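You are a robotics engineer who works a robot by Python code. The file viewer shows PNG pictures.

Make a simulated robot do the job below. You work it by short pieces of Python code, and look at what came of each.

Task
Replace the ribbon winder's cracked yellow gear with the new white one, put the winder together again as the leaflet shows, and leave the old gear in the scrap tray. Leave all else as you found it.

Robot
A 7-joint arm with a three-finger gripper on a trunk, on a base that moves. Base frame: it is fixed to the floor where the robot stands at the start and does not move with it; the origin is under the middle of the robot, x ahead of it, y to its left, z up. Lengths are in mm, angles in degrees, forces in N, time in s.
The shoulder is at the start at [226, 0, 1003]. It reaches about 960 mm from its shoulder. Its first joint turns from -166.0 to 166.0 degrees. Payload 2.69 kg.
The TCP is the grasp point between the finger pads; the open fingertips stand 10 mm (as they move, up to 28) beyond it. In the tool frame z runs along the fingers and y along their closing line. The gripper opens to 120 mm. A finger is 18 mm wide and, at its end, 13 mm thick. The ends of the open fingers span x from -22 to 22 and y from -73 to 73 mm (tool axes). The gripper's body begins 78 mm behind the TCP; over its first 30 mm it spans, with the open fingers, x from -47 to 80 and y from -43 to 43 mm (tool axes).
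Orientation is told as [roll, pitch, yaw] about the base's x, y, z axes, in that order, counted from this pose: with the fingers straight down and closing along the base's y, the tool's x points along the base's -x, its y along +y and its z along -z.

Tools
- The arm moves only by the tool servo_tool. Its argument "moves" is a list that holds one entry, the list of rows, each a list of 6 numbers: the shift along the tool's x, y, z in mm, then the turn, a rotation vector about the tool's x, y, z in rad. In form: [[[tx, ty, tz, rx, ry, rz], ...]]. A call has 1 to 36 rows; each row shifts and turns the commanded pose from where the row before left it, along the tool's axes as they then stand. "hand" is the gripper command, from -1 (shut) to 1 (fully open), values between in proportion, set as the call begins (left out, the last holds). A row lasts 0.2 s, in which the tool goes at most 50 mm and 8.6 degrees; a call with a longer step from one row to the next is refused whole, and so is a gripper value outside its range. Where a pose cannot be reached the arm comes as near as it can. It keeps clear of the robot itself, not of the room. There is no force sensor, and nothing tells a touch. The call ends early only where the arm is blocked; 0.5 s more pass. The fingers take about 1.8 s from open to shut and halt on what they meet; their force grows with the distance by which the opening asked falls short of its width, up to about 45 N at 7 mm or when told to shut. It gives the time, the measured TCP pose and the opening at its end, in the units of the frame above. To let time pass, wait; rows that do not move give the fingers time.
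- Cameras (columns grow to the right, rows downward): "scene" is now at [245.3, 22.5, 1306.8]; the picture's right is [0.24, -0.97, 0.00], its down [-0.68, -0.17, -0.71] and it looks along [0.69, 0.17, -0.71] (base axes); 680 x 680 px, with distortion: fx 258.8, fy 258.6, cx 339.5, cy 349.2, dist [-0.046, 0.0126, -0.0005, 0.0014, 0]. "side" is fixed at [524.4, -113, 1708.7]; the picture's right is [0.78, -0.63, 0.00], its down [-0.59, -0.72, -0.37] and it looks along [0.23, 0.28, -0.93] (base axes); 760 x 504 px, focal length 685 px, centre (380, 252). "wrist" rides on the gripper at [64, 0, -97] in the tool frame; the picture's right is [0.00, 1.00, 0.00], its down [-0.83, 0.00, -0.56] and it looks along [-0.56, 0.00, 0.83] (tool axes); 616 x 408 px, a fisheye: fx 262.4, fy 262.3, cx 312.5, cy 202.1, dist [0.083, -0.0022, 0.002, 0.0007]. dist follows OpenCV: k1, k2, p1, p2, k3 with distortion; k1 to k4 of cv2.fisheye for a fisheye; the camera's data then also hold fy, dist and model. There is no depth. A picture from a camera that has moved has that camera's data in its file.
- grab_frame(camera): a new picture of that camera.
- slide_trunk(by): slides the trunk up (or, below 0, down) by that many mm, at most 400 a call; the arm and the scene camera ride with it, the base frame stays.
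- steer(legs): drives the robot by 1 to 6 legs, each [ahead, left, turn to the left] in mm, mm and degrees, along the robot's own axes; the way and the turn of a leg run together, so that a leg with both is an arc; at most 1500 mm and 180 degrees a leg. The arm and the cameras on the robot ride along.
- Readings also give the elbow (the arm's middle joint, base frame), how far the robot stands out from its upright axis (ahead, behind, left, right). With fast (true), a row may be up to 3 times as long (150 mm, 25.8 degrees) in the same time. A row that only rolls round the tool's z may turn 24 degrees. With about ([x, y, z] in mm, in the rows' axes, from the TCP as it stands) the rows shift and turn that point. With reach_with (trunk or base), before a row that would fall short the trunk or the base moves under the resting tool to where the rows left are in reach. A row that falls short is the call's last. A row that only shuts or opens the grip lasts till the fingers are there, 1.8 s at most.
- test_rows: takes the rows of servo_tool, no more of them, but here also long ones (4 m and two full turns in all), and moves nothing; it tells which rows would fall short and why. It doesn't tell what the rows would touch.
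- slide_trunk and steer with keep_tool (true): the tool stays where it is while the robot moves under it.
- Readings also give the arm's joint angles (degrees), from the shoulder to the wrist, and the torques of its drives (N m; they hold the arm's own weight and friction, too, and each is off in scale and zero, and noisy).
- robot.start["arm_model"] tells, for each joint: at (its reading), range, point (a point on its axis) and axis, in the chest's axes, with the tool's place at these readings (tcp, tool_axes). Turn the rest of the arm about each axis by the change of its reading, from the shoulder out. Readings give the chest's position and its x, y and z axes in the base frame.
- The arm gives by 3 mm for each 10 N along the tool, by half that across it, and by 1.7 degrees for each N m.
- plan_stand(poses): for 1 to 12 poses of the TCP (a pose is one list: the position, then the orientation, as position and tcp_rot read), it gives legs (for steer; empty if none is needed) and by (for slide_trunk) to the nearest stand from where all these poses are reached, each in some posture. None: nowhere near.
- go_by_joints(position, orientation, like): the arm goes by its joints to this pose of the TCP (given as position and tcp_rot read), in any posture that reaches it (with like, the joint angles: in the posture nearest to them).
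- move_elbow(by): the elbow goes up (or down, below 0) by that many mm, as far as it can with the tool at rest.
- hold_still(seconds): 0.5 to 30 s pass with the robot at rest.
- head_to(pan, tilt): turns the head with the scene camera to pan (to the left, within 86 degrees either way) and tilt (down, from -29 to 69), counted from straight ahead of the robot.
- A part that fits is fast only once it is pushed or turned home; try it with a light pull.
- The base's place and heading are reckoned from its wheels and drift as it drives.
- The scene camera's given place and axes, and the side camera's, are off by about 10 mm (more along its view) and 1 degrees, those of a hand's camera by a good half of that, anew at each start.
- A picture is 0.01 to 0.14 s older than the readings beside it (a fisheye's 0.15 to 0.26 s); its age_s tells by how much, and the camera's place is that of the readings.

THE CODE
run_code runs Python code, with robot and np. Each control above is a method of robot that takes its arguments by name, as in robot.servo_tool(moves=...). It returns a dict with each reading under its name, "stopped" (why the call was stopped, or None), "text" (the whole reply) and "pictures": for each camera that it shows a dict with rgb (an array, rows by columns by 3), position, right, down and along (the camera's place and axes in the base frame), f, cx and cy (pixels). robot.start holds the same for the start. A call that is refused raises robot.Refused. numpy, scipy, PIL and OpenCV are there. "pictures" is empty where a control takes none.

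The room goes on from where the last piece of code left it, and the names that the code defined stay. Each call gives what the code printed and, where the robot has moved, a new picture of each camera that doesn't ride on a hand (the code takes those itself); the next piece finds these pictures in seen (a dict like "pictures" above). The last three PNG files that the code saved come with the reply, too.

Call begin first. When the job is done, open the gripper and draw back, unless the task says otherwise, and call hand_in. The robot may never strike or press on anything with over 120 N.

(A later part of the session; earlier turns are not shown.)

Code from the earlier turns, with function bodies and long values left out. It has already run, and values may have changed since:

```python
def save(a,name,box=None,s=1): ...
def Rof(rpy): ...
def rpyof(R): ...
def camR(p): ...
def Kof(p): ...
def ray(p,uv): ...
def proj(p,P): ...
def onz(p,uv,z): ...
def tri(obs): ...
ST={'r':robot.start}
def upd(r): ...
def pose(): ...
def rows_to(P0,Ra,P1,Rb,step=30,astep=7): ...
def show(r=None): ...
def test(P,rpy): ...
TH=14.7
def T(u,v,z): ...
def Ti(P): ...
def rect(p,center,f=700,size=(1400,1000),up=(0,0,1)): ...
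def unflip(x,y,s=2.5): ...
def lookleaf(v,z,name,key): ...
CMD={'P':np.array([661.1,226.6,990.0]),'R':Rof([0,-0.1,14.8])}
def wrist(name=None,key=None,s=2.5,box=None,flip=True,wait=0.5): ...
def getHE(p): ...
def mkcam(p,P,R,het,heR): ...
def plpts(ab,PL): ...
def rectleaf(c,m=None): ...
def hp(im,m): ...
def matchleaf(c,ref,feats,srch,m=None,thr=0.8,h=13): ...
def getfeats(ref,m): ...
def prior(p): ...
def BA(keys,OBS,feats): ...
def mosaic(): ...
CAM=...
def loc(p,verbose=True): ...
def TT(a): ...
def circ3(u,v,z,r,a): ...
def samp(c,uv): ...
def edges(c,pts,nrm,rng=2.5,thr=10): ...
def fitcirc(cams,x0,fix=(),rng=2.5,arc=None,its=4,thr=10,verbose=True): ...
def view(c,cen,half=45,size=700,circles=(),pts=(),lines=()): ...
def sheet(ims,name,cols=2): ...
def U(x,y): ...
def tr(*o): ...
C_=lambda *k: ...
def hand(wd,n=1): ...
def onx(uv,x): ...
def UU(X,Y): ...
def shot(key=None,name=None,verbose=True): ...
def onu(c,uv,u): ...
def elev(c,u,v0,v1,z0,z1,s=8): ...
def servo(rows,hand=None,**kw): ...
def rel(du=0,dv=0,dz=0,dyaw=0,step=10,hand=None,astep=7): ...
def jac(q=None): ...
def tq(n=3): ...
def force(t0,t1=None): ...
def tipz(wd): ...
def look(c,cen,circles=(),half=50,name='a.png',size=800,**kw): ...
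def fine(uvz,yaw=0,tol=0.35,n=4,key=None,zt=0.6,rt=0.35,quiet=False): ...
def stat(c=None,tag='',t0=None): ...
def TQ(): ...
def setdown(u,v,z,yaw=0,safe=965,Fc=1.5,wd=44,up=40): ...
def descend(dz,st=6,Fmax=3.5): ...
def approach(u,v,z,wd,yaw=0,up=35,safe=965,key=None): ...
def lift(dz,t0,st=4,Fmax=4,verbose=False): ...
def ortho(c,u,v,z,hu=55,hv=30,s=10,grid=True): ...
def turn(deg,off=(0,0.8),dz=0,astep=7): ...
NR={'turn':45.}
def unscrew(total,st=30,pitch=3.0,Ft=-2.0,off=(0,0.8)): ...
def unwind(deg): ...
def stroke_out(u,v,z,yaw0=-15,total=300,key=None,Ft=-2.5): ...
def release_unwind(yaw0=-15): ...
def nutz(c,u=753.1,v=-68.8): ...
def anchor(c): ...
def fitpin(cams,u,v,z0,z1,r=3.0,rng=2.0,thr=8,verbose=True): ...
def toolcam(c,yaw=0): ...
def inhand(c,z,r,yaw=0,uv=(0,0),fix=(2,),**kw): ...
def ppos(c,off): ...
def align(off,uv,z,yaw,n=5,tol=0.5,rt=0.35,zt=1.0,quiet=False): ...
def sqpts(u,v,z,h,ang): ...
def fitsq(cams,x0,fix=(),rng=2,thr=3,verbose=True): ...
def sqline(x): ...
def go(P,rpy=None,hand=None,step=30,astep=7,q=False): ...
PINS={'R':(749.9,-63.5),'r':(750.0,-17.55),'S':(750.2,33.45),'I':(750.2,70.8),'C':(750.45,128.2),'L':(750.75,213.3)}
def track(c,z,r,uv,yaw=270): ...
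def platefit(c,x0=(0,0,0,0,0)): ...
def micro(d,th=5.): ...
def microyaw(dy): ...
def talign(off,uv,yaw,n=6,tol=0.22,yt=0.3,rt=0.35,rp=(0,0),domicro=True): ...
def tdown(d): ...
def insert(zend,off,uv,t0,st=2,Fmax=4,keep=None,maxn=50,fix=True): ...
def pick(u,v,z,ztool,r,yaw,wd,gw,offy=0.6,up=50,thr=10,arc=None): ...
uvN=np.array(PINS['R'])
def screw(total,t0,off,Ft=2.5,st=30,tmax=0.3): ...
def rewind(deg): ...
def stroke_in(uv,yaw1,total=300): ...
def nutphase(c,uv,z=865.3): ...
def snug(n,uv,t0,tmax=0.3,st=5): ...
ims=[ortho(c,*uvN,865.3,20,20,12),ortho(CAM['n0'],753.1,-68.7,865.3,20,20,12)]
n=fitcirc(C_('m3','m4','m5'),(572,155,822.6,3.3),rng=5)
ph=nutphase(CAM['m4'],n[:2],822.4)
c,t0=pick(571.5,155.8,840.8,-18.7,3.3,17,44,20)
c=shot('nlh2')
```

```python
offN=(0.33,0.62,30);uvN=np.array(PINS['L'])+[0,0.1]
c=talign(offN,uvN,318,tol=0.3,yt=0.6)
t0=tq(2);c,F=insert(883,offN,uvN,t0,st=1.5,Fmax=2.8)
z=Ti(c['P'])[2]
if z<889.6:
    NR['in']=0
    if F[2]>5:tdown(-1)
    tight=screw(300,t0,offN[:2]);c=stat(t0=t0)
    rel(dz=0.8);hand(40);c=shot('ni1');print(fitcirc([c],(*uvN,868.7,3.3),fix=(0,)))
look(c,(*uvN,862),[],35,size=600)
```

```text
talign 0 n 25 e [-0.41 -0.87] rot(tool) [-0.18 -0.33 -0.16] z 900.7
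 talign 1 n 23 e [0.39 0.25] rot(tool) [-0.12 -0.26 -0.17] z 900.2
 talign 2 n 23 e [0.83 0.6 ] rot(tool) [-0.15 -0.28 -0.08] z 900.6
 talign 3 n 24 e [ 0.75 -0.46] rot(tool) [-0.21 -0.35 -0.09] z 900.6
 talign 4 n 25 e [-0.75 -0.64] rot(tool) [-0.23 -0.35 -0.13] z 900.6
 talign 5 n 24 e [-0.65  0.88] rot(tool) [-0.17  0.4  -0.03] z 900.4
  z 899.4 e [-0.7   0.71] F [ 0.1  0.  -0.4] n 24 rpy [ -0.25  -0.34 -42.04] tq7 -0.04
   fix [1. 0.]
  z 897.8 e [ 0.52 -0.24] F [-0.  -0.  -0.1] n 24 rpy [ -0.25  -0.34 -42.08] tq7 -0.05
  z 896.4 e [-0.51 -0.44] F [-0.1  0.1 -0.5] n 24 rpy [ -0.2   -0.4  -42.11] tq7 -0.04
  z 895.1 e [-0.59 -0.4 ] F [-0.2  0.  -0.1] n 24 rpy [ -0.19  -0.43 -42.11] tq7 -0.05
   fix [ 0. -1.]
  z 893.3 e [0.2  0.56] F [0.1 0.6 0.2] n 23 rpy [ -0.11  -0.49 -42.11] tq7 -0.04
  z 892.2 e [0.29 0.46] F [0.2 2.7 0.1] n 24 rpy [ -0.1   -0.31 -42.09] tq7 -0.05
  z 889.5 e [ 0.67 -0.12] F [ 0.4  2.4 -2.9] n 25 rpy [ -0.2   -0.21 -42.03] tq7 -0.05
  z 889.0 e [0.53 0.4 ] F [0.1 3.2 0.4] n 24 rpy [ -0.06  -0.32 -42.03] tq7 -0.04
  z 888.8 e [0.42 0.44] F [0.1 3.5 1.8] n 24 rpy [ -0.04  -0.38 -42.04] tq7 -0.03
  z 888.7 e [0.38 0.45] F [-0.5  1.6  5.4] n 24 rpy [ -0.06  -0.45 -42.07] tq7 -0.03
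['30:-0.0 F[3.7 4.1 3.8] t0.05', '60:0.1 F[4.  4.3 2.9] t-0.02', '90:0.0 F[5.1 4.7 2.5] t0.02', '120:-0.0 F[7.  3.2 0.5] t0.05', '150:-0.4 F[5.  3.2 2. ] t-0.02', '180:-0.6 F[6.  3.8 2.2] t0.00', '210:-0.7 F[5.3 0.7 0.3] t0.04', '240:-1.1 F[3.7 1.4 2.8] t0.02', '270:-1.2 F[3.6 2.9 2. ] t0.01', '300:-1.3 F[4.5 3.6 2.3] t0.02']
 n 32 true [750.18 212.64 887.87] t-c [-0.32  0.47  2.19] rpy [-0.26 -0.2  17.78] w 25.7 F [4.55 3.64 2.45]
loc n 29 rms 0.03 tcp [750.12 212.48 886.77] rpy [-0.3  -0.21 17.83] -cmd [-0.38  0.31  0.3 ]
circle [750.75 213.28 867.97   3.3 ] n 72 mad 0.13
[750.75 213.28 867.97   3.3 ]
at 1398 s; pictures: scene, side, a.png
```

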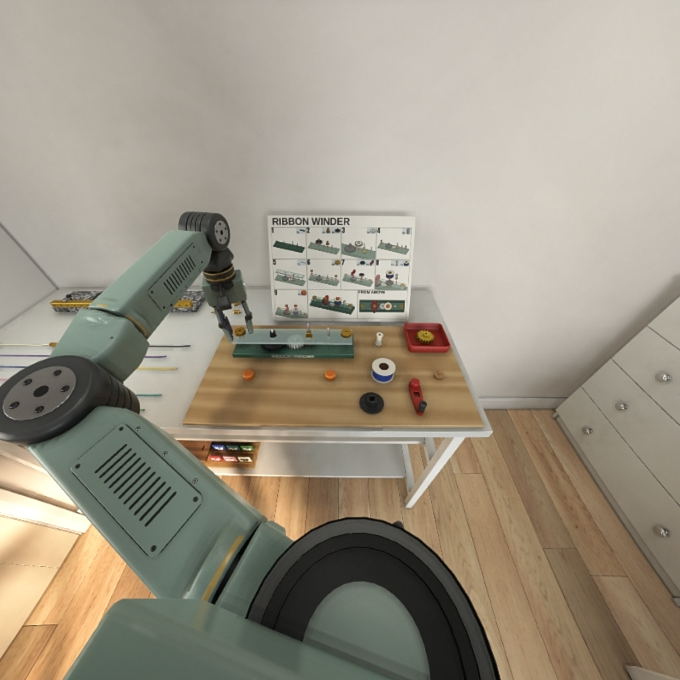

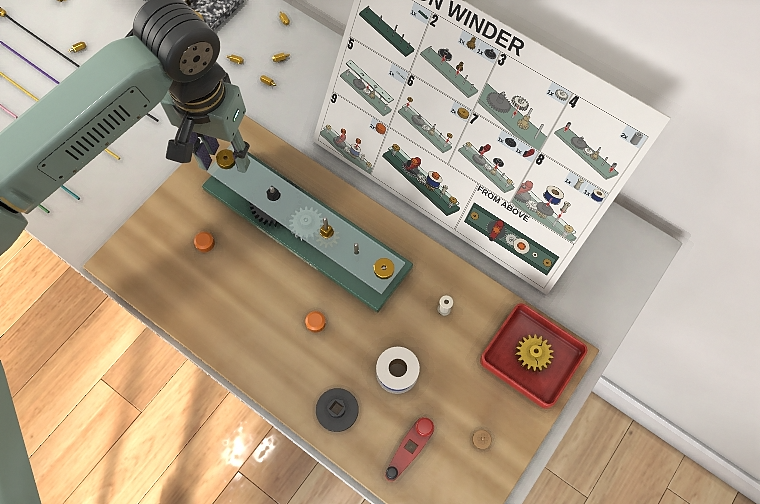

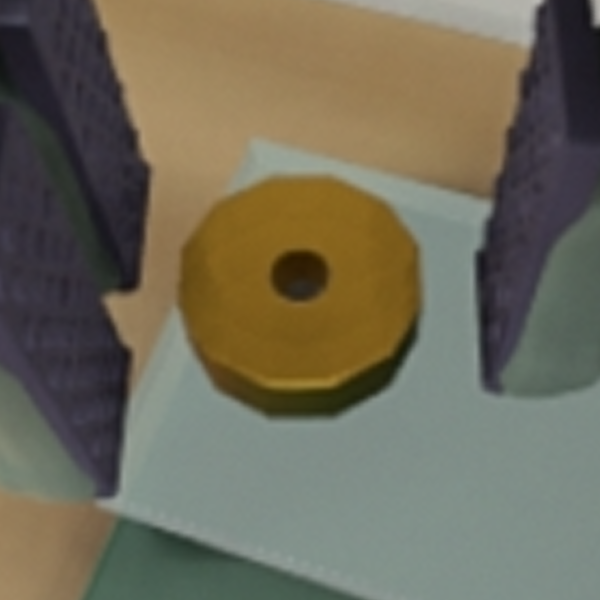

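```python
uvN=np.array([750.5,213.2])
for k in range(4):
    tight,t0=stroke_in(uvN,318)
    c=stat(t0=t0)
    if tight:break
    rel(dz=0.7);hand(40);c=shot(verbose=False);print('nut',fitcirc([c],(*uvN,869.5-NR['in']/360,3.3),fix=(0,),verbose=False),nutphase(c,uvN))
look(c,(*uvN,862),[],35,size=600)
```

```text
fine 1 n 26 e [-0.09  0.15  0.71] rot [-0.03  0.37  0.3 ] cmd [750.4  213.01 886.72]
grip n 22 true [750.13 211.94 886.99] t-c [-0.27 -1.07  0.27] rpy [  0.08  -0.36 -42.37] w 26.2 F [ 0.01 -2.73  0.02]
in hand [ -0.53   0.68 -18.7    3.21]
['330:-0.5 F[ 0.4 -2.3  0. ] t0.03', '360:-0.9 F[ 0.8 -2.2 -0.2] t0.04', '390:-1.4 F[ 1.2 -1.6  0.6] t0.05', '420:-1.8 F[-0.9 -1.5  0.8] t0.03', '450:-2.1 F[-0.6 -1.6  0.4] t0.04', '480:-2.5 F[0.8 0.9 2. ] t0.03', '510:-2.7 F[2.9 1.3 2. ] t0.05', '540:-2.8 F[4.1 1.4 0.5] t0.02', '570:-3.2 F[4.5 5.8 0.6] t0.03', '600:-3.6 F[4.5 2.8 3. ] t0.02']
 n 32 true [751.68 213.1  885.76] t-c [0.71 0.23 2.6 ] rpy [-0.29 -0.11 17.55] w 26.5 F [4.54 2.83 3.14]
nut [750.5  213.38 867.82   3.29] 5.1
 fine 1 n 26 e [ 0.28 -0.25  0.78] rot [0.17 0.31 0.17] cmd [750.05 213.23 885.77]
grip n 23 true [749.47 212.93 886.  ] t-c [-0.58 -0.3   0.22] rpy [ -0.46   0.06 -42.15] w 26.9 F [-0.68 -0.5   0.32]
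in hand [  0.76   0.92 -18.7    3.29]
['630:-0.4 F[ 0.2  0.9 -0.4] t-0.06', '660:-0.9 F[ 0.8  0.9 -0.6] t-0.08', '690:-1.4 F[ 1.9  0.9 -0.9] t-0.03', '720:-1.9 F[ 4.9  1.3 -1.2] t0.02', '750:-2.3 F[ 4.5 -0.9  0.7] t0.04', '780:-2.7 F[ 2.7 -0.7  2.9] t0.03', '810:-2.7 F[ 2.4 -0.7  1.7] t0.04', '840:-2.9 F[ 3.  -0.7  1. ] t0.03', '870:-3.2 F[ 2.4 -0.5  1.6] t0.04', '900:-3.4 F[ 3.5 -0.8  0.2] t0.03']
 n 31 true [750.95 212.76 884.84] t-c [ 0.35 -0.34  2.5 ] rpy [-0.05  0.21 17.62] w 26.5 F [ 3.56 -0.73  0.33]
nut [750.5  213.58 866.67   3.25] 7.3
 fine 1 n 25 e [-0.1   0.54 -0.01] rot [0.13 0.15 0.19] cmd [749.93 212.83 884.96]
grip n 23 true [750.19 213.16 885.92] t-c [0.26 0.33 0.96] rpy [ -0.    -0.15 -42.16] w 25.9 F [ 0.43  0.67 -0.11]
in hand [ -0.35   0.18 -18.7    3.19]
['930:-0.5 F[ 3.6  2.8 -0.9] t0.03', '960:-1.0 F[3.9 1.3 0.6] t-0.01', '990:-1.3 F[ 1.1 -1.6  1.7] t0.02', '1020:-1.5 F[ 2.  -1.6  2. ] t0.03', '1050:-1.7 F[ 2.4 -1.7  3.1] t0.00', '1080:-1.7 F[-0.1 -1.8  1.8] t0.04', '1110:-1.9 F[-0.2 -1.   3. ] t0.05', '1140:-1.9 F[-2.1 -0.   3.4] t0.08', '1170:-1.8 F[0.9 0.8 0.5] t0.04', '1200:-2.2 F[2.1 3.  1.3] t0.03']
 n 30 true [751.02 213.76 884.61] t-c [0.54 1.05 1.87] rpy [-0.02  0.13 17.78] w 25.9 F [1.8  2.98 1.27]
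nut [750.5  213.7  865.74   3.29] 11.9
 fine 1 n 25 e [0.04 0.53 0.45] rot [0.07 0.07 0.21] cmd [749.73 212.92 883.71]
grip n 22 true [750.03 212.56 884.52] t-c [ 0.29 -0.36  0.8 ] rpy [ -0.01  -0.08 -42.21] w 26.4 F [ 0.64  0.1  -0.37]
in hand [ -0.29   0.91 -18.7    3.27]
['1230:-0.5 F[ 0.5  0.6 -0.7] t-0.03', '1260:-1.0 F[ 1.1  1.3 -0.7] t-0.10', '1290:-1.5 F[2.1 1.6 1.4] t-0.03', '1300:-1.6 F[2.1 1.1 2.2] t0.07', '1310:-1.6 F[2.7 1.7 2.1] t0.02', '1320:-1.7 F[ 2.2  1.6 -0.7] t0.05', '1330:-1.9 F[2.6 3.6 1.5] t0.02', '1340:-2.0 F[1.9 1.4 1.8] t0.06', '1350:-2.1 F[2.7 2.2 1.2] t0.02', '1360:-2.2 F[5.9 3.  1.3] t0.03', '1370:-2.3 F[5.9 2.7 1.4] t0.02', '1380:-2.4 F[6.  2.4 1.2] t0.03', '1390:-2.6 F[6.  2.6 1.1] t0.02', '1400:-2.7 F[6.1 3.3 2.5] t0.04', '1410:-2.7 F[6.1 3.3 2.9] t0.06', '1420:-2.7 F[6.3 3.1 3.2] t0.05', '1430:-2.7 F[6.6 3.1 3.2] t0.06', '1440:-2.7 F[5.8 0.6 3. ] t0.08', '1450:-2.7 F[6.4 1.2 2.3] t0.05', '1460:-2.7 F[5.8 1.3 2.5] t0.06', '1470:-2.7 F[6.  1.1 0.7] t0.09', '1480:-2.9 F[6.3 1.  2.7] t0.07', '1490:-2.9 F[3.7 0.1 3.2] t0.12', '1500:-2.9 F[6.4 1.  3.2] t0.11']
 n 31 true [750.87 213.22 883.51] t-c [0.59 0.43 2.68] rpy [-0.33  0.04 17.79] w 26.4 F [6.6  1.07 3.13]
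nut [750.5  213.77 864.87   2.91] 14.1
at 1516 s; pictures: scene, side, a.png
```

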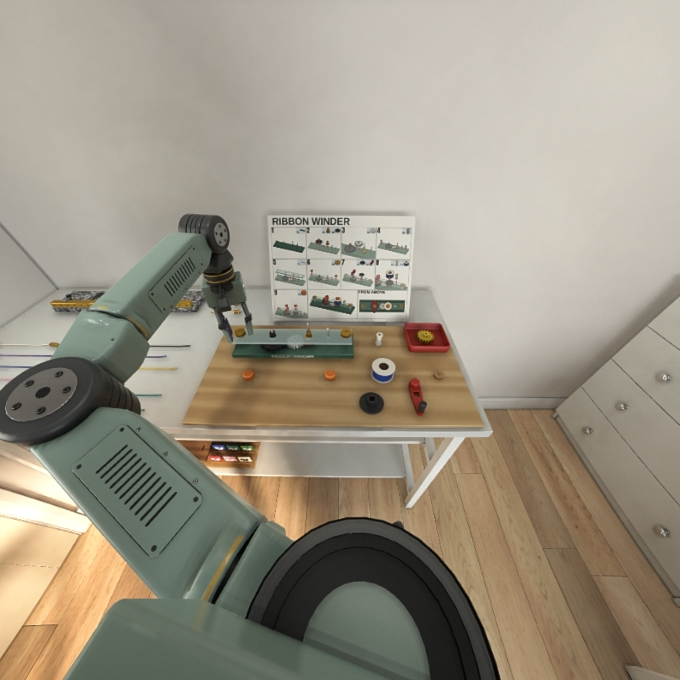

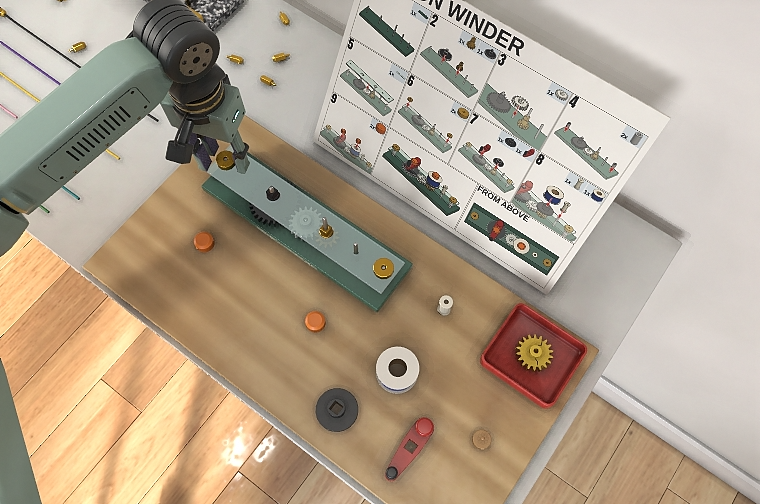

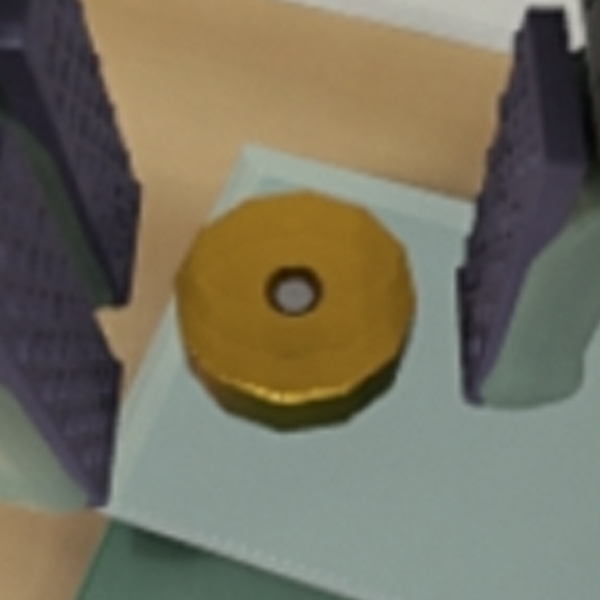

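```python
uvN=np.array([750.5,213.7]);yaw1=14.1+15+90
rewind(yaw1-18);o=Ti(Rof([0,0,TH+yaw1])@np.array([0,0.55,0]))
c=fine((uvN[0]-o[0],uvN[1]-o[1],884.3),yaw1,n=3,tol=0.55,quiet=True,zt=0.8,rt=0.5)
x=inhand(c,-18.9,3.3,0,(0,0.55))
t0=tq(2);hand(0,2);c=stat(tag='grip',t0=t0);print(nutphase(c,uvN))
c=snug(5,uvN,t0,st=10);c=snug(10,uvN,t0,st=5)
look(c,(*uvN,862),[],35,size=600)
```

```text
fine 0 n 0 e [0.68 0.29 1.99] rot [0.15 0.07 0.12] cmd [750.28 212.79 881.53]
circle [ -0.15   0.37 -18.9    3.  ] n 69 mad 0.24
grip n 0 true [750.28 213.73 882.09] t-c [-0.    0.94  0.56] rpy [  0.02   0.16 118.94] w 26.2 F [ 1.48  0.96 -0.16]
17.9
yaw 109.1 cmd 109.1 phase 18.4 t7 0.06 w 26.2 F [ 0.6  0.7 -0.1] z 881.7 j7 59.5
yaw 99.0 cmd 99.1 phase 21.0 t7 0.06 w 26.2 F [1.  3.1 0. ] z 881.8 j7 69.4
yaw 89.1 cmd 89.1 phase 8.3 t7 0.08 w 26.2 F [ 4.1  3.1 -0.3] z 881.8 j7 79.2
yaw 79.1 cmd 79.1 phase 29.5 t7 0.08 w 26.2 F [ 3.7  2.7 -2.1] z 882.0 j7 89.0
yaw 69.1 cmd 69.1 phase 13.9 t7 0.09 w 26.2 F [ 3.5  1.2 -0.2] z 881.9 j7 99.3
yaw 64.1 cmd 64.1 phase 16.2 t7 0.04 w 26.2 F [-0.1  0.  -2.8] z 882.2 j7 104.2
yaw 59.2 cmd 59.1 phase 14.8 t7 0.08 w 26.2 F [-0.5 -0.3 -5.6] z 882.0 j7 109.1
yaw 54.2 cmd 54.1 phase 14.1 t7 0.13 w 26.2 F [ 3.1  0.1 -3.3] z 882.1 j7 114.0
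yaw 49.0 cmd 49.1 phase 19.1 t7 0.10 w 26.2 F [ 2.6 -0.1 -3.3] z 882.3 j7 119.3
yaw 44.1 cmd 44.1 phase 24.1 t7 0.11 w 26.2 F [ 3.3  0.3 -3.1] z 882.1 j7 124.2
yaw 39.2 cmd 39.1 phase 23.6 t7 0.09 w 26.2 F [ 3.6  0.1 -3.1] z 882.2 j7 129.0
yaw 34.2 cmd 34.1 phase 24.5 t7 0.10 w 26.2 F [ 3.4  0.2 -4.9] z 882.1 j7 133.9
yaw 28.9 cmd 29.1 phase 7.0 t7 0.12 w 26.2 F [ 3.1  0.  -4.9] z 882.1 j7 139.2
yaw 24.1 cmd 24.1 phase 7.2 t7 0.11 w 26.2 F [-0.5 -0.2 -5.7] z 882.0 j7 144.0
yaw 19.2 cmd 19.1 phase 4.3 t7 0.11 w 26.2 F [-0.5  0.1 -5.7] z 881.9 j7 148.9
at 1553 s; pictures: scene, side, a.png
```

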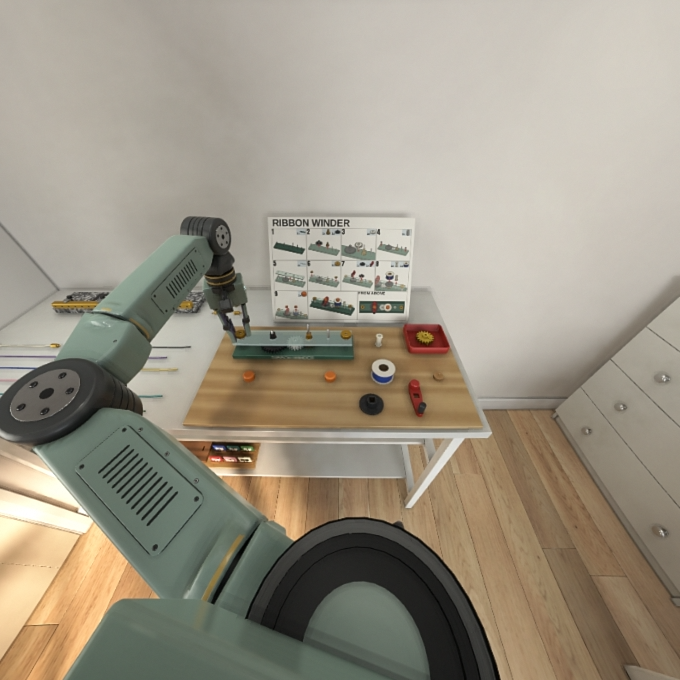

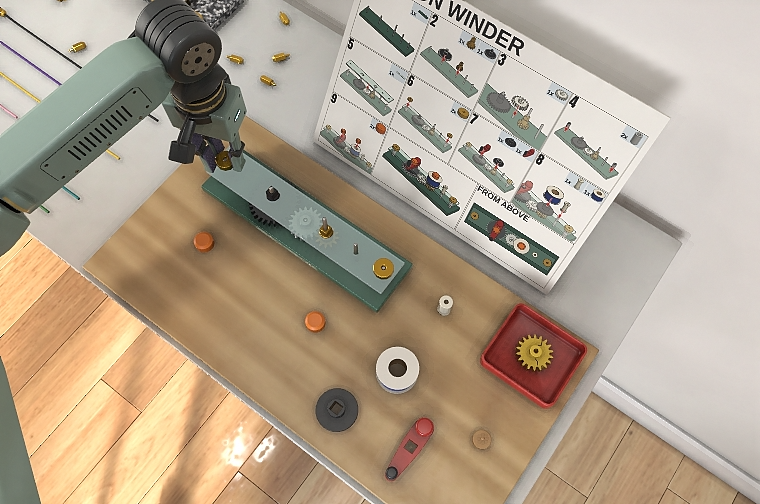

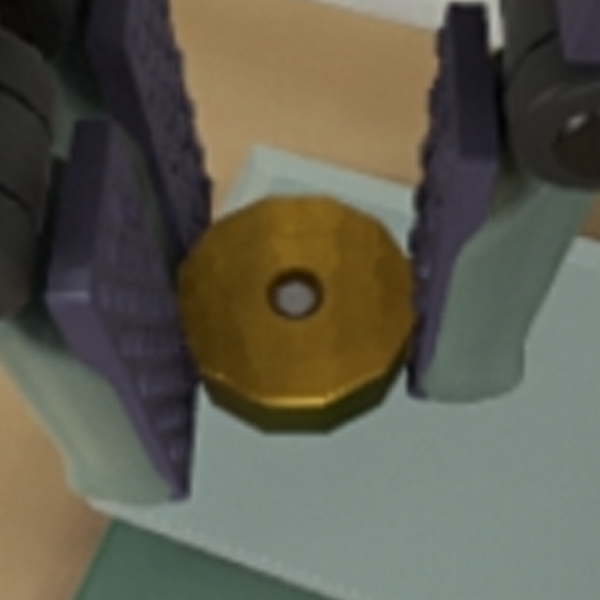

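```python
print(c['n'],Ti(c['P']),Ti(CMD['P']),ST['r']['position'],Ti(pose()[0]),ST['r']['trunk travel left (down, up)'],ST['r']['robot x, y, heading'])
c=shot('dbg','a.png');print(force(t0))
```

```text
27 [751.13 213.67 881.95] [749.98 212.   881.53] [673.3, 397.4, 882.5] [752.1  213.54 882.5 ] [-580.0, 33.0] [-2.7, -2.0, -0.1]
loc n 27 rms 0.04 tcp [751.13 213.62 882.  ] rpy [-0.16  0.1  19.02] -cmd [1.15 1.62 0.46]
[-0.53  0.12 -5.86]
at 1554 s; pictures: scene, side, a.png
```

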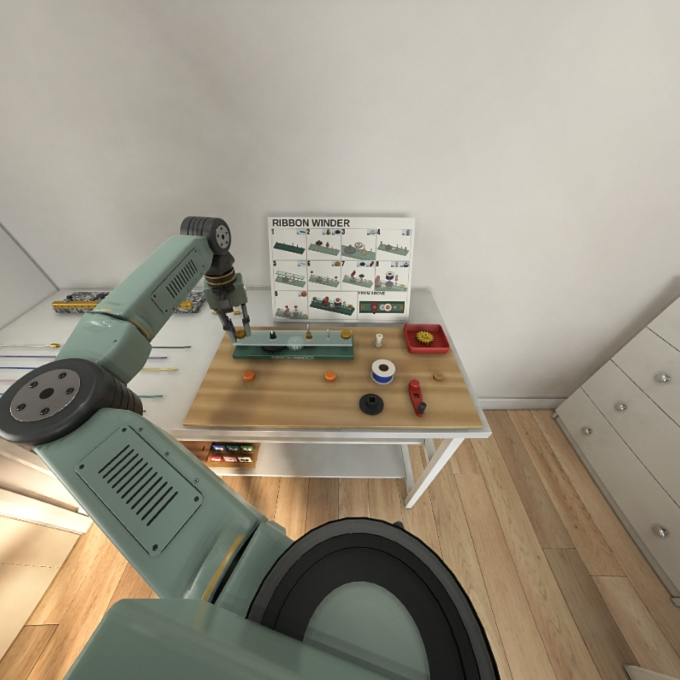

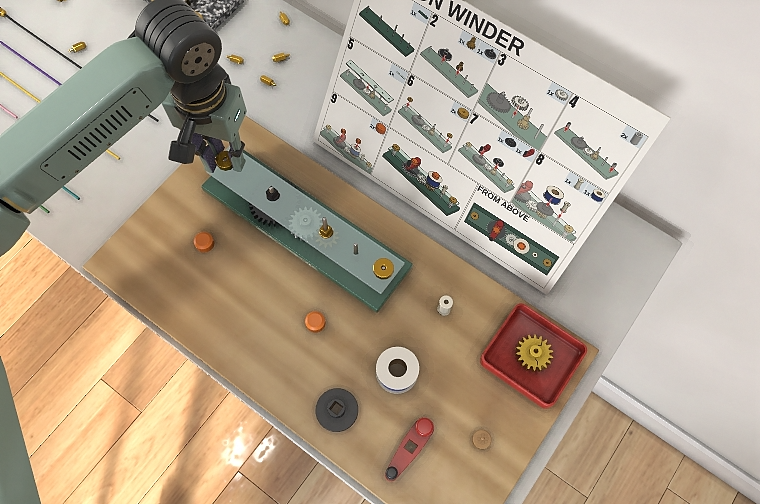

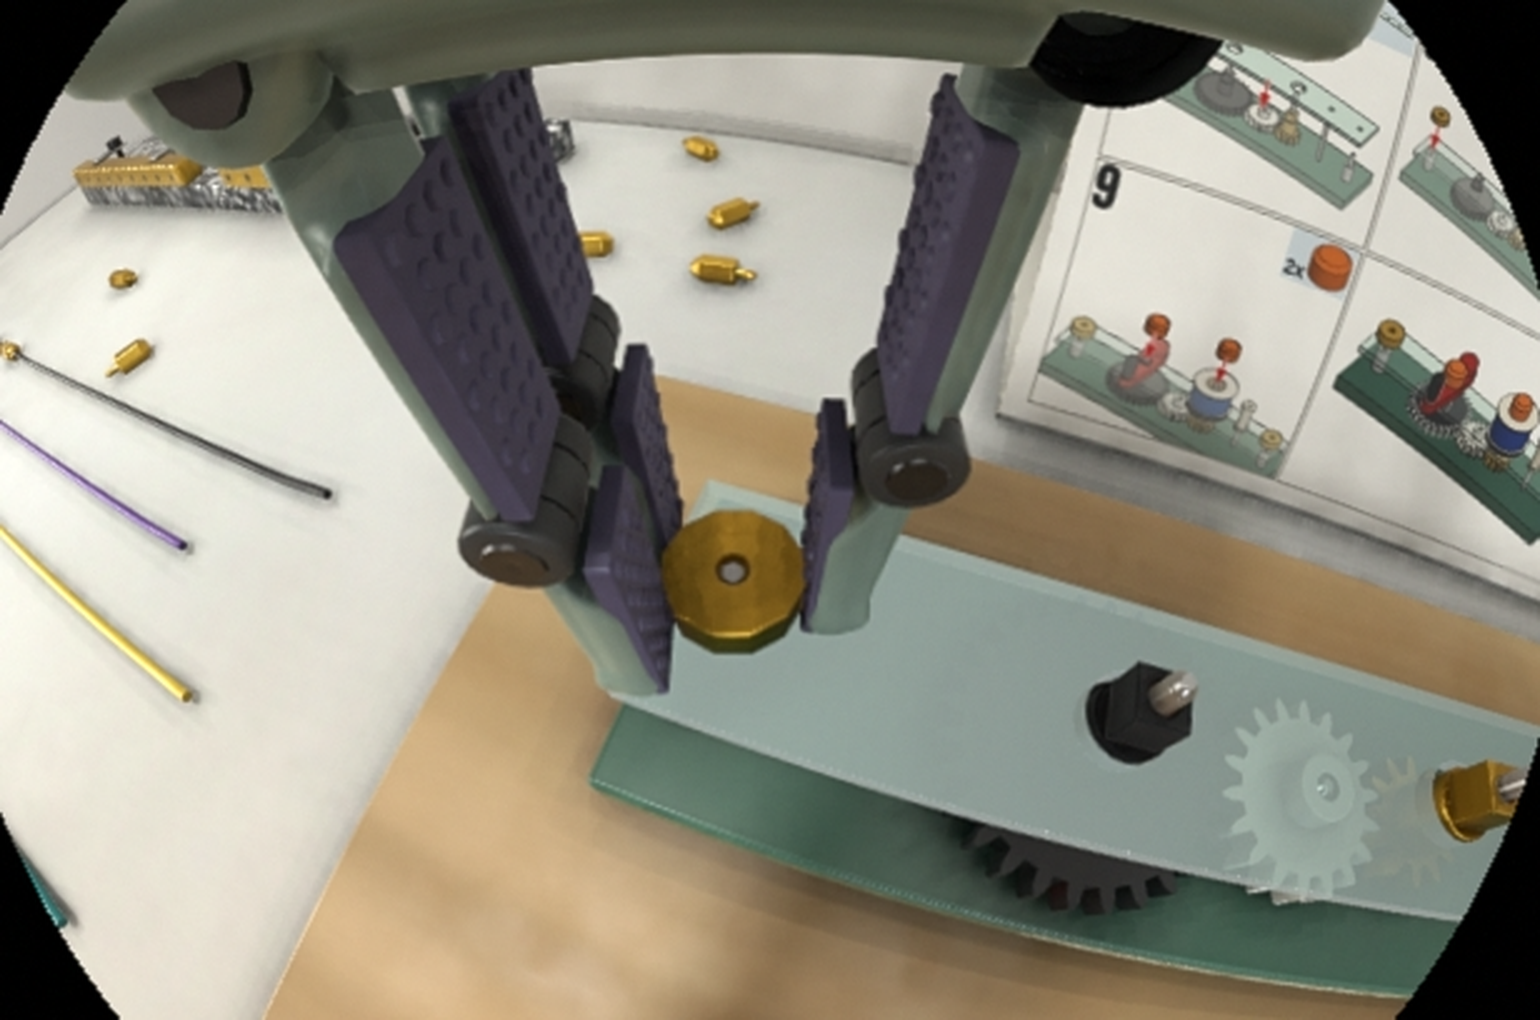

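```python
hand(40);rel(dz=2);c=fine((750.7,213.2,884.3),19.5,n=3,tol=0.55,quiet=True,zt=0.8,rt=0.5,key='nLchk')
h=fitcirc([c],(750.5,213.7,865.2,3.3),fix=(2,));ph=nutphase(c,h[:2]);print(ph)
ims=[ortho(c,*h[:2],865.2,20,20,12),ortho(CAM['nl1'],754.5,208.7,865.2,20,20,12)]
uvN=h[:2];yaw1=(ph+15-45)%30+45;print(yaw1)
rewind(yaw1-19.5);o=Ti(Rof([0,0,TH+yaw1])@np.array([0,0.55,0]))
c=fine((uvN[0]-o[0],uvN[1]-o[1],884.3),yaw1,n=3,tol=0.55,quiet=True,zt=0.8,rt=0.5)
t0=tq(2);hand(0,2);c=stat(tag='grip',t0=t0);print(nutphase(c,uvN))
c=snug(int((yaw1-12)/5),uvN,t0,st=5)
sheet(ims+[ortho(c,*uvN,865.2,20,20,12)],'a.png',3)
```

```text
fine 0 n 25 e [ 0.21 -0.43  0.19] rot [0.18 0.03 0.46] cmd [749.98 212.   883.53]
circle [749.84 213.48 865.2    2.84] n 65 mad 0.22
5.9
50.9
 fine 1 n 11 e [ 0.19  0.26 -0.03] rot [0.09 0.03 0.39] cmd [749.91 210.63 883.66]
grip n 11 true [750.01 212.99 884.28] t-c [0.09 2.36 0.61] rpy [-0.05  0.08 50.51] w 26.6 F [-0.19  0.17 -0.4 ]
19.7
yaw 45.9 cmd 45.8 phase 22.2 t7 0.11 w 26.6 F [-1.2 -1.  -0.2] z 883.9 j7 122.4
yaw 40.7 cmd 40.8 phase 25.4 t7 0.12 w 26.6 F [-1.1 -0.5 -0.3] z 883.9 j7 127.6
yaw 35.8 cmd 35.8 phase 1.8 t7 0.11 w 26.6 F [-1.6 -0.1 -0.5] z 883.7 j7 132.4
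yaw 30.7 cmd 30.8 phase 4.2 t7 0.12 w 25.9 F [-4.1 -0.1 -0.5] z 883.9 j7 137.3
yaw 25.8 cmd 25.8 phase 4.3 t7 0.12 w 25.9 F [-4.5 -2.  -1.9] z 883.8 j7 142.6
yaw 21.0 cmd 20.8 phase 2.1 t7 0.16 w 25.9 F [-6.2 -0.6 -0.3] z 883.8 j7 147.6
yaw 15.7 cmd 15.8 phase 25.6 t7 0.17 w 25.9 F [-3.5  0.1 -2.3] z 883.8 j7 152.6
at 1575 s; pictures: scene, side, a.png
```

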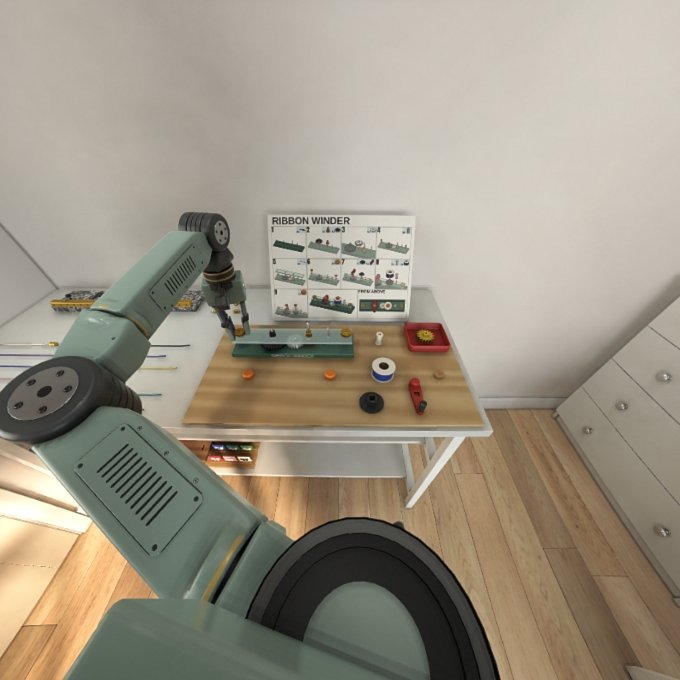

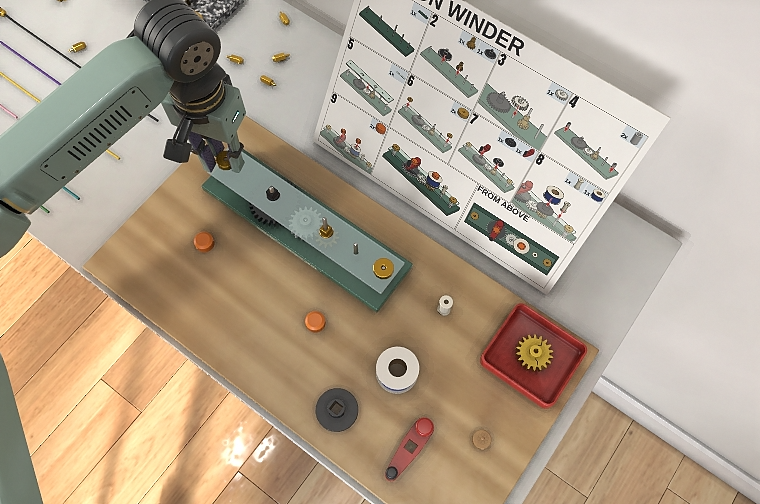

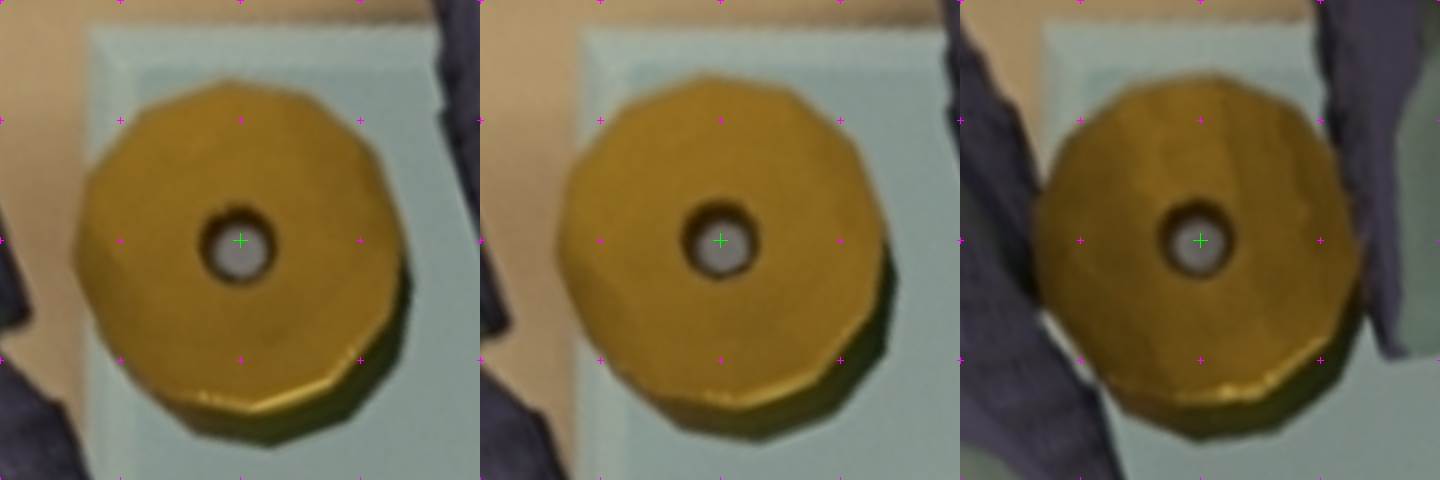

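```python
hand(40)
lift(30,TQ(),10)
r=robot.hold_still(seconds=0.5)
print(r['text'])
print(CMD)
```

```text
time_s: 1579.4
position: [669.8, 397.1, 915.2]
tcp_rot: [-0.2, 0.4, 30.3]
width: 39.7
joint angles: [-79.7, 100.4, 80.3, 74.4, 82.2, 102.3, 153.3]
joint torques: [0.58, 20.24, -9.45, -1.02, 0.0, 0.15, -0.04]
elbow: [320.5, 341.1, 1069.9]
trunk travel left (down, up): [-580.0, 33.0]
robot x, y, heading: [-2.7, -2.0, -0.1]
stands out: [720.0, 306.0, 447.0, 306.0]
chest position: [125.4, -1.5, 1000.8]
chest axes: [[1.0, 0.0, 0.0], [0.0, 1.0, 0.0], [0.0, 0.0, 1.0]]
head pan, tilt: [14.1, 44.9]
{'P': array([671.69, 393.79, 913.66]), 'R': array([[-0.86, -0.51,  0.  ],
       [-0.51,  0.86, -0.  ],
       [-0.  , -0.01, -1.  ]])}
at 1579 s; pictures: scene, side
```

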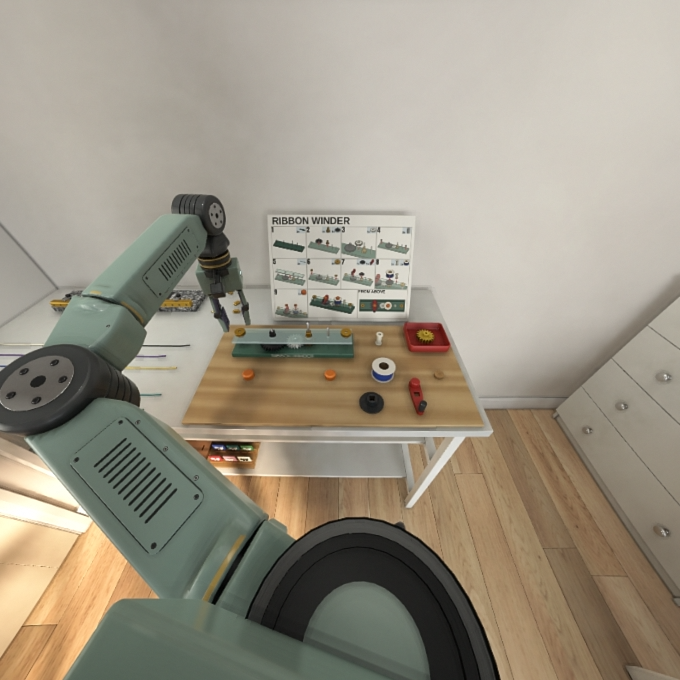

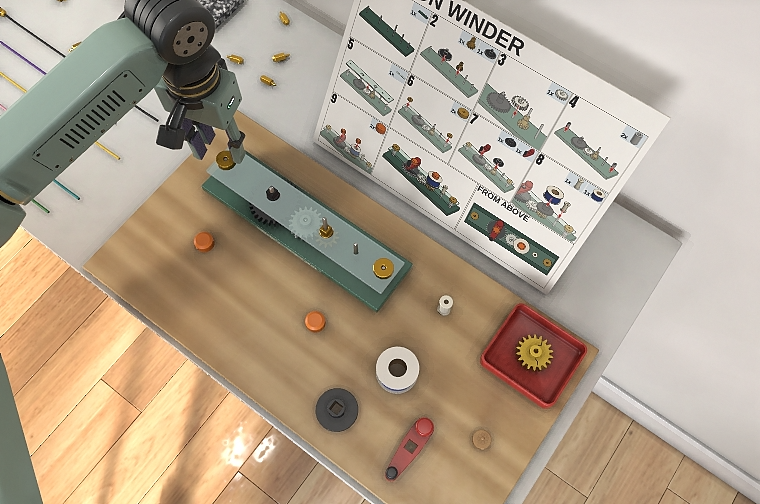

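```python
cur=Ti(CMD['P']);go(T(cur[0],cur[1],945),q=True,step=20)
go(T(750,180,945),[0,0,TH+10],q=True);shot('v0')
go(T(750,128,940),[0,0,TH+0],q=True);shot('v1')
go(T(750,85,940),[0,0,TH+0],q=True);shot('v2')
go(T(750,34,940),[0,0,TH+0],q=True);shot('v3')
go(T(750,-18,940),[0,0,TH+0],q=True);shot('v4')
sheet([view(CAM['v1'],(750.5,128.3,865),25,600),view(CAM['v2'],(750.5,128.3,865),25,600),view(CAM['v3'],(750,33.5,865),25,600),view(CAM['v4'],(750,33.5,865),25,600)],'a.png',2)
sheet([CAM['v2']['rgb'][::-1,::-1],CAM['v3']['rgb'][::-1,::-1]],'b.png',2)
```

```text
loc n 60 rms 0.04 tcp [750.76 181.13 944.92] rpy [0.11 0.22 9.9 ] -cmd [ 0.76  1.13 -0.08]
loc n 91 rms 0.05 tcp [750.31 130.1  939.91] rpy [ 0.15  0.15 -0.42] -cmd [ 0.31  2.1  -0.09]
loc n 93 rms 0.05 tcp [750.29  86.98 941.3 ] rpy [ 0.18  0.14 -0.38] -cmd [0.29 1.98 1.3 ]
loc n 74 rms 0.05 tcp [750.62  35.2  939.75] rpy [ 0.15  0.12 -0.37] -cmd [ 0.62  1.2  -0.25]
loc n 58 rms 0.05 tcp [749.58 -15.85 939.7 ] rpy [ 0.2   0.1  -0.33] -cmd [-0.42  2.15 -0.3 ]
at 1587 s; pictures: scene, side, a.png, b.png
```

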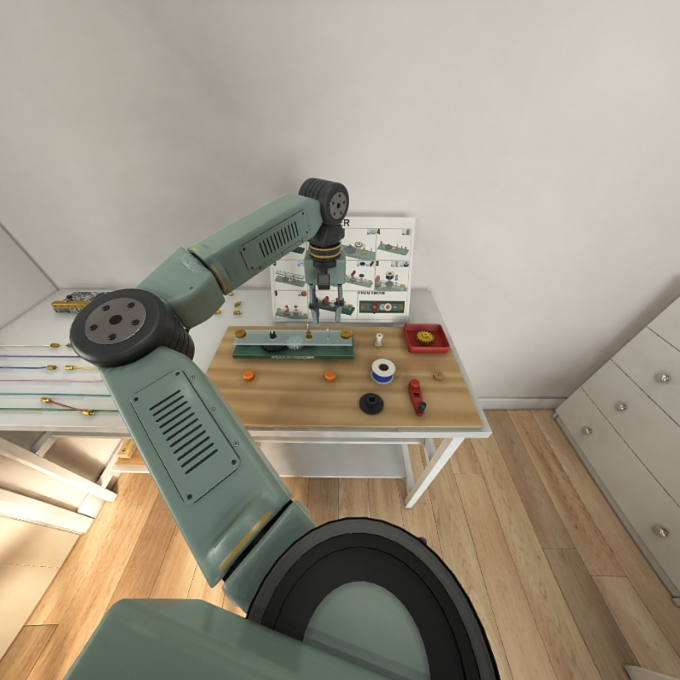

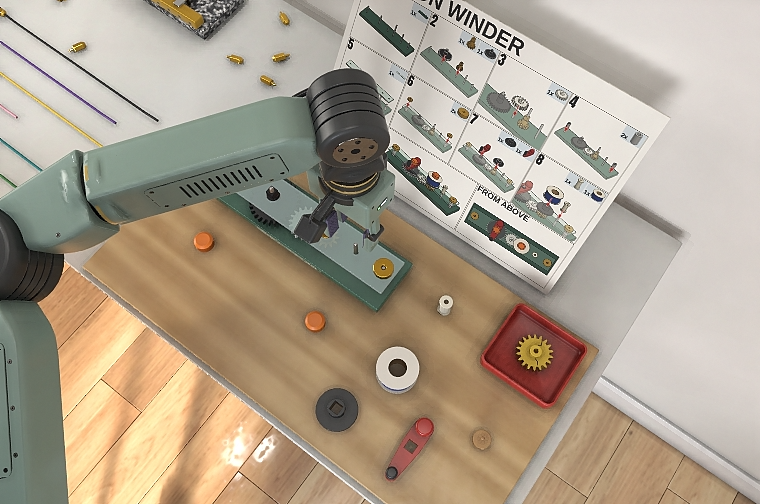

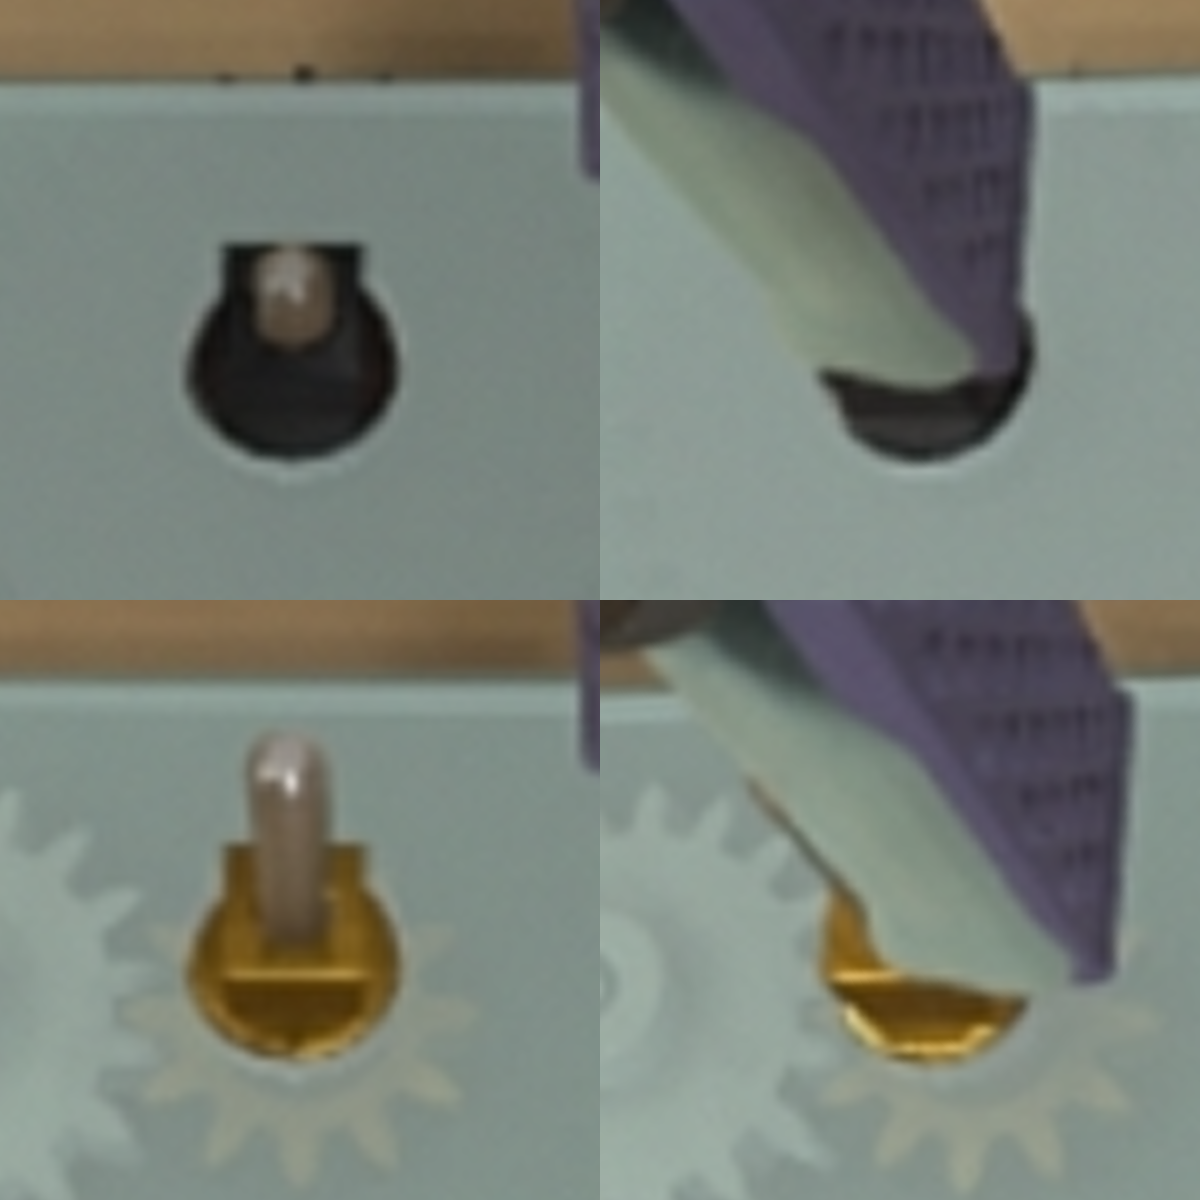

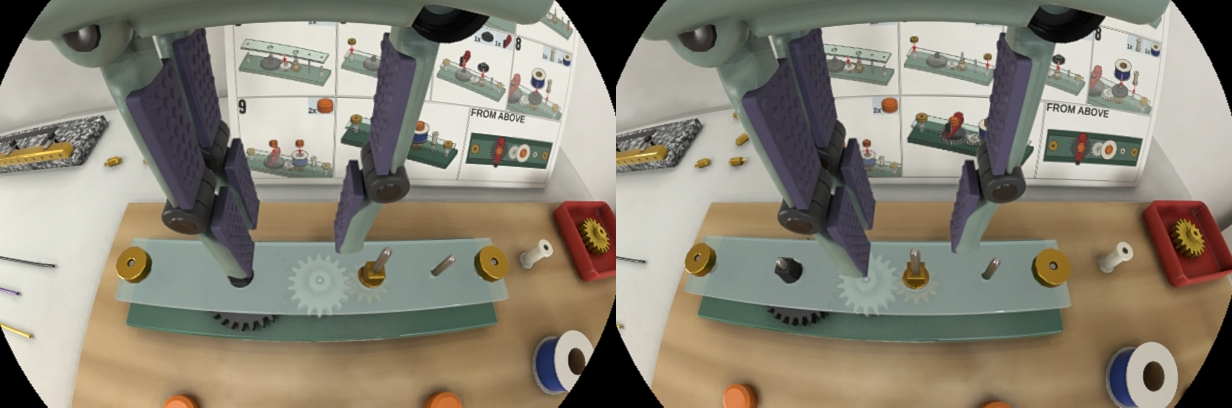

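```python
go(T(750,-18,945),[0,0,TH+80],q=True);shot('v5')
go(T(750,33,940),[0,0,TH+80],q=True);shot('v6')
go(T(750,128,940),[0,0,TH+80],q=True);shot('v7')
print('S');xs=fitpin(C_('v1','v2','v3','v6'),750.2,33.45,872,890)
print('r');xr=fitpin(C_('v2','v3','v4','v5'),750,-17.55,858,876)
print('C');xc=fitpin(C_('v1','v3','v7'),750.45,128.2,867,871)
for k in [('v3',),('v6',),('v1','v2','v3','v6')]:
    s=fitsq(C_(*k),(750,33.6,864.0,6.0,-1),fix=(2,3) if len(k)==1 else ())
for k in [('v1',),('v7',),('v1','v3','v7')]:
    s2=fitsq(C_(*k),(750.5,128.3,864.0,6.0,0.4),fix=(2,3) if len(k)==1 else ())
sheet([view(CAM['v1'],(750.5,128.3,865),18,600,lines=[sqline(s2)]),view(CAM['v7'],(750.5,128.3,865),18,600,lines=[sqline(s2)]),view(CAM['v3'],(750,33.5,865),18,600,lines=[sqline(s)]),view(CAM['v6'],(750,33.5,865),18,600,lines=[sqline(s)])],'a.png',2)
```

```text
loc n 55 rms 0.03 tcp [750.57 -15.52 945.43] rpy [ 0.4  -0.27 79.98] -cmd [0.57 2.48 0.43]
loc n 53 rms 0.04 tcp [750.77  35.19 940.83] rpy [ 0.39 -0.21 79.9 ] -cmd [0.77 2.19 0.83]
loc n 22 rms 0.04 tcp [750.2  129.97 940.71] rpy [ 0.35 -0.26 79.92] -cmd [0.2  1.97 0.71]
S
pin [749.34  34.08   2.9 ] n 75 mad 0.23
r
pin [749.26 -17.02   2.92] n 80 mad 0.18
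C
pin [749.6  128.59   3.02] n 58 mad 0.14
square [749.41  34.07 864.     6.     0.07] n 31 mad 0.10
square [749.14  34.33 864.     6.     0.08] n 29 mad 0.24
square [749.08  34.04 864.8    6.    -0.16] n 123 mad 0.22
square [750.02 129.32 864.     6.    -0.78] n 29 mad 0.16
square [749.75 129.23 864.     6.     1.44] n 32 mad 0.27
square [749.76 129.02 864.99   5.83   0.75] n 94 mad 0.16
at 1593 s; pictures: scene, side, a.png
```

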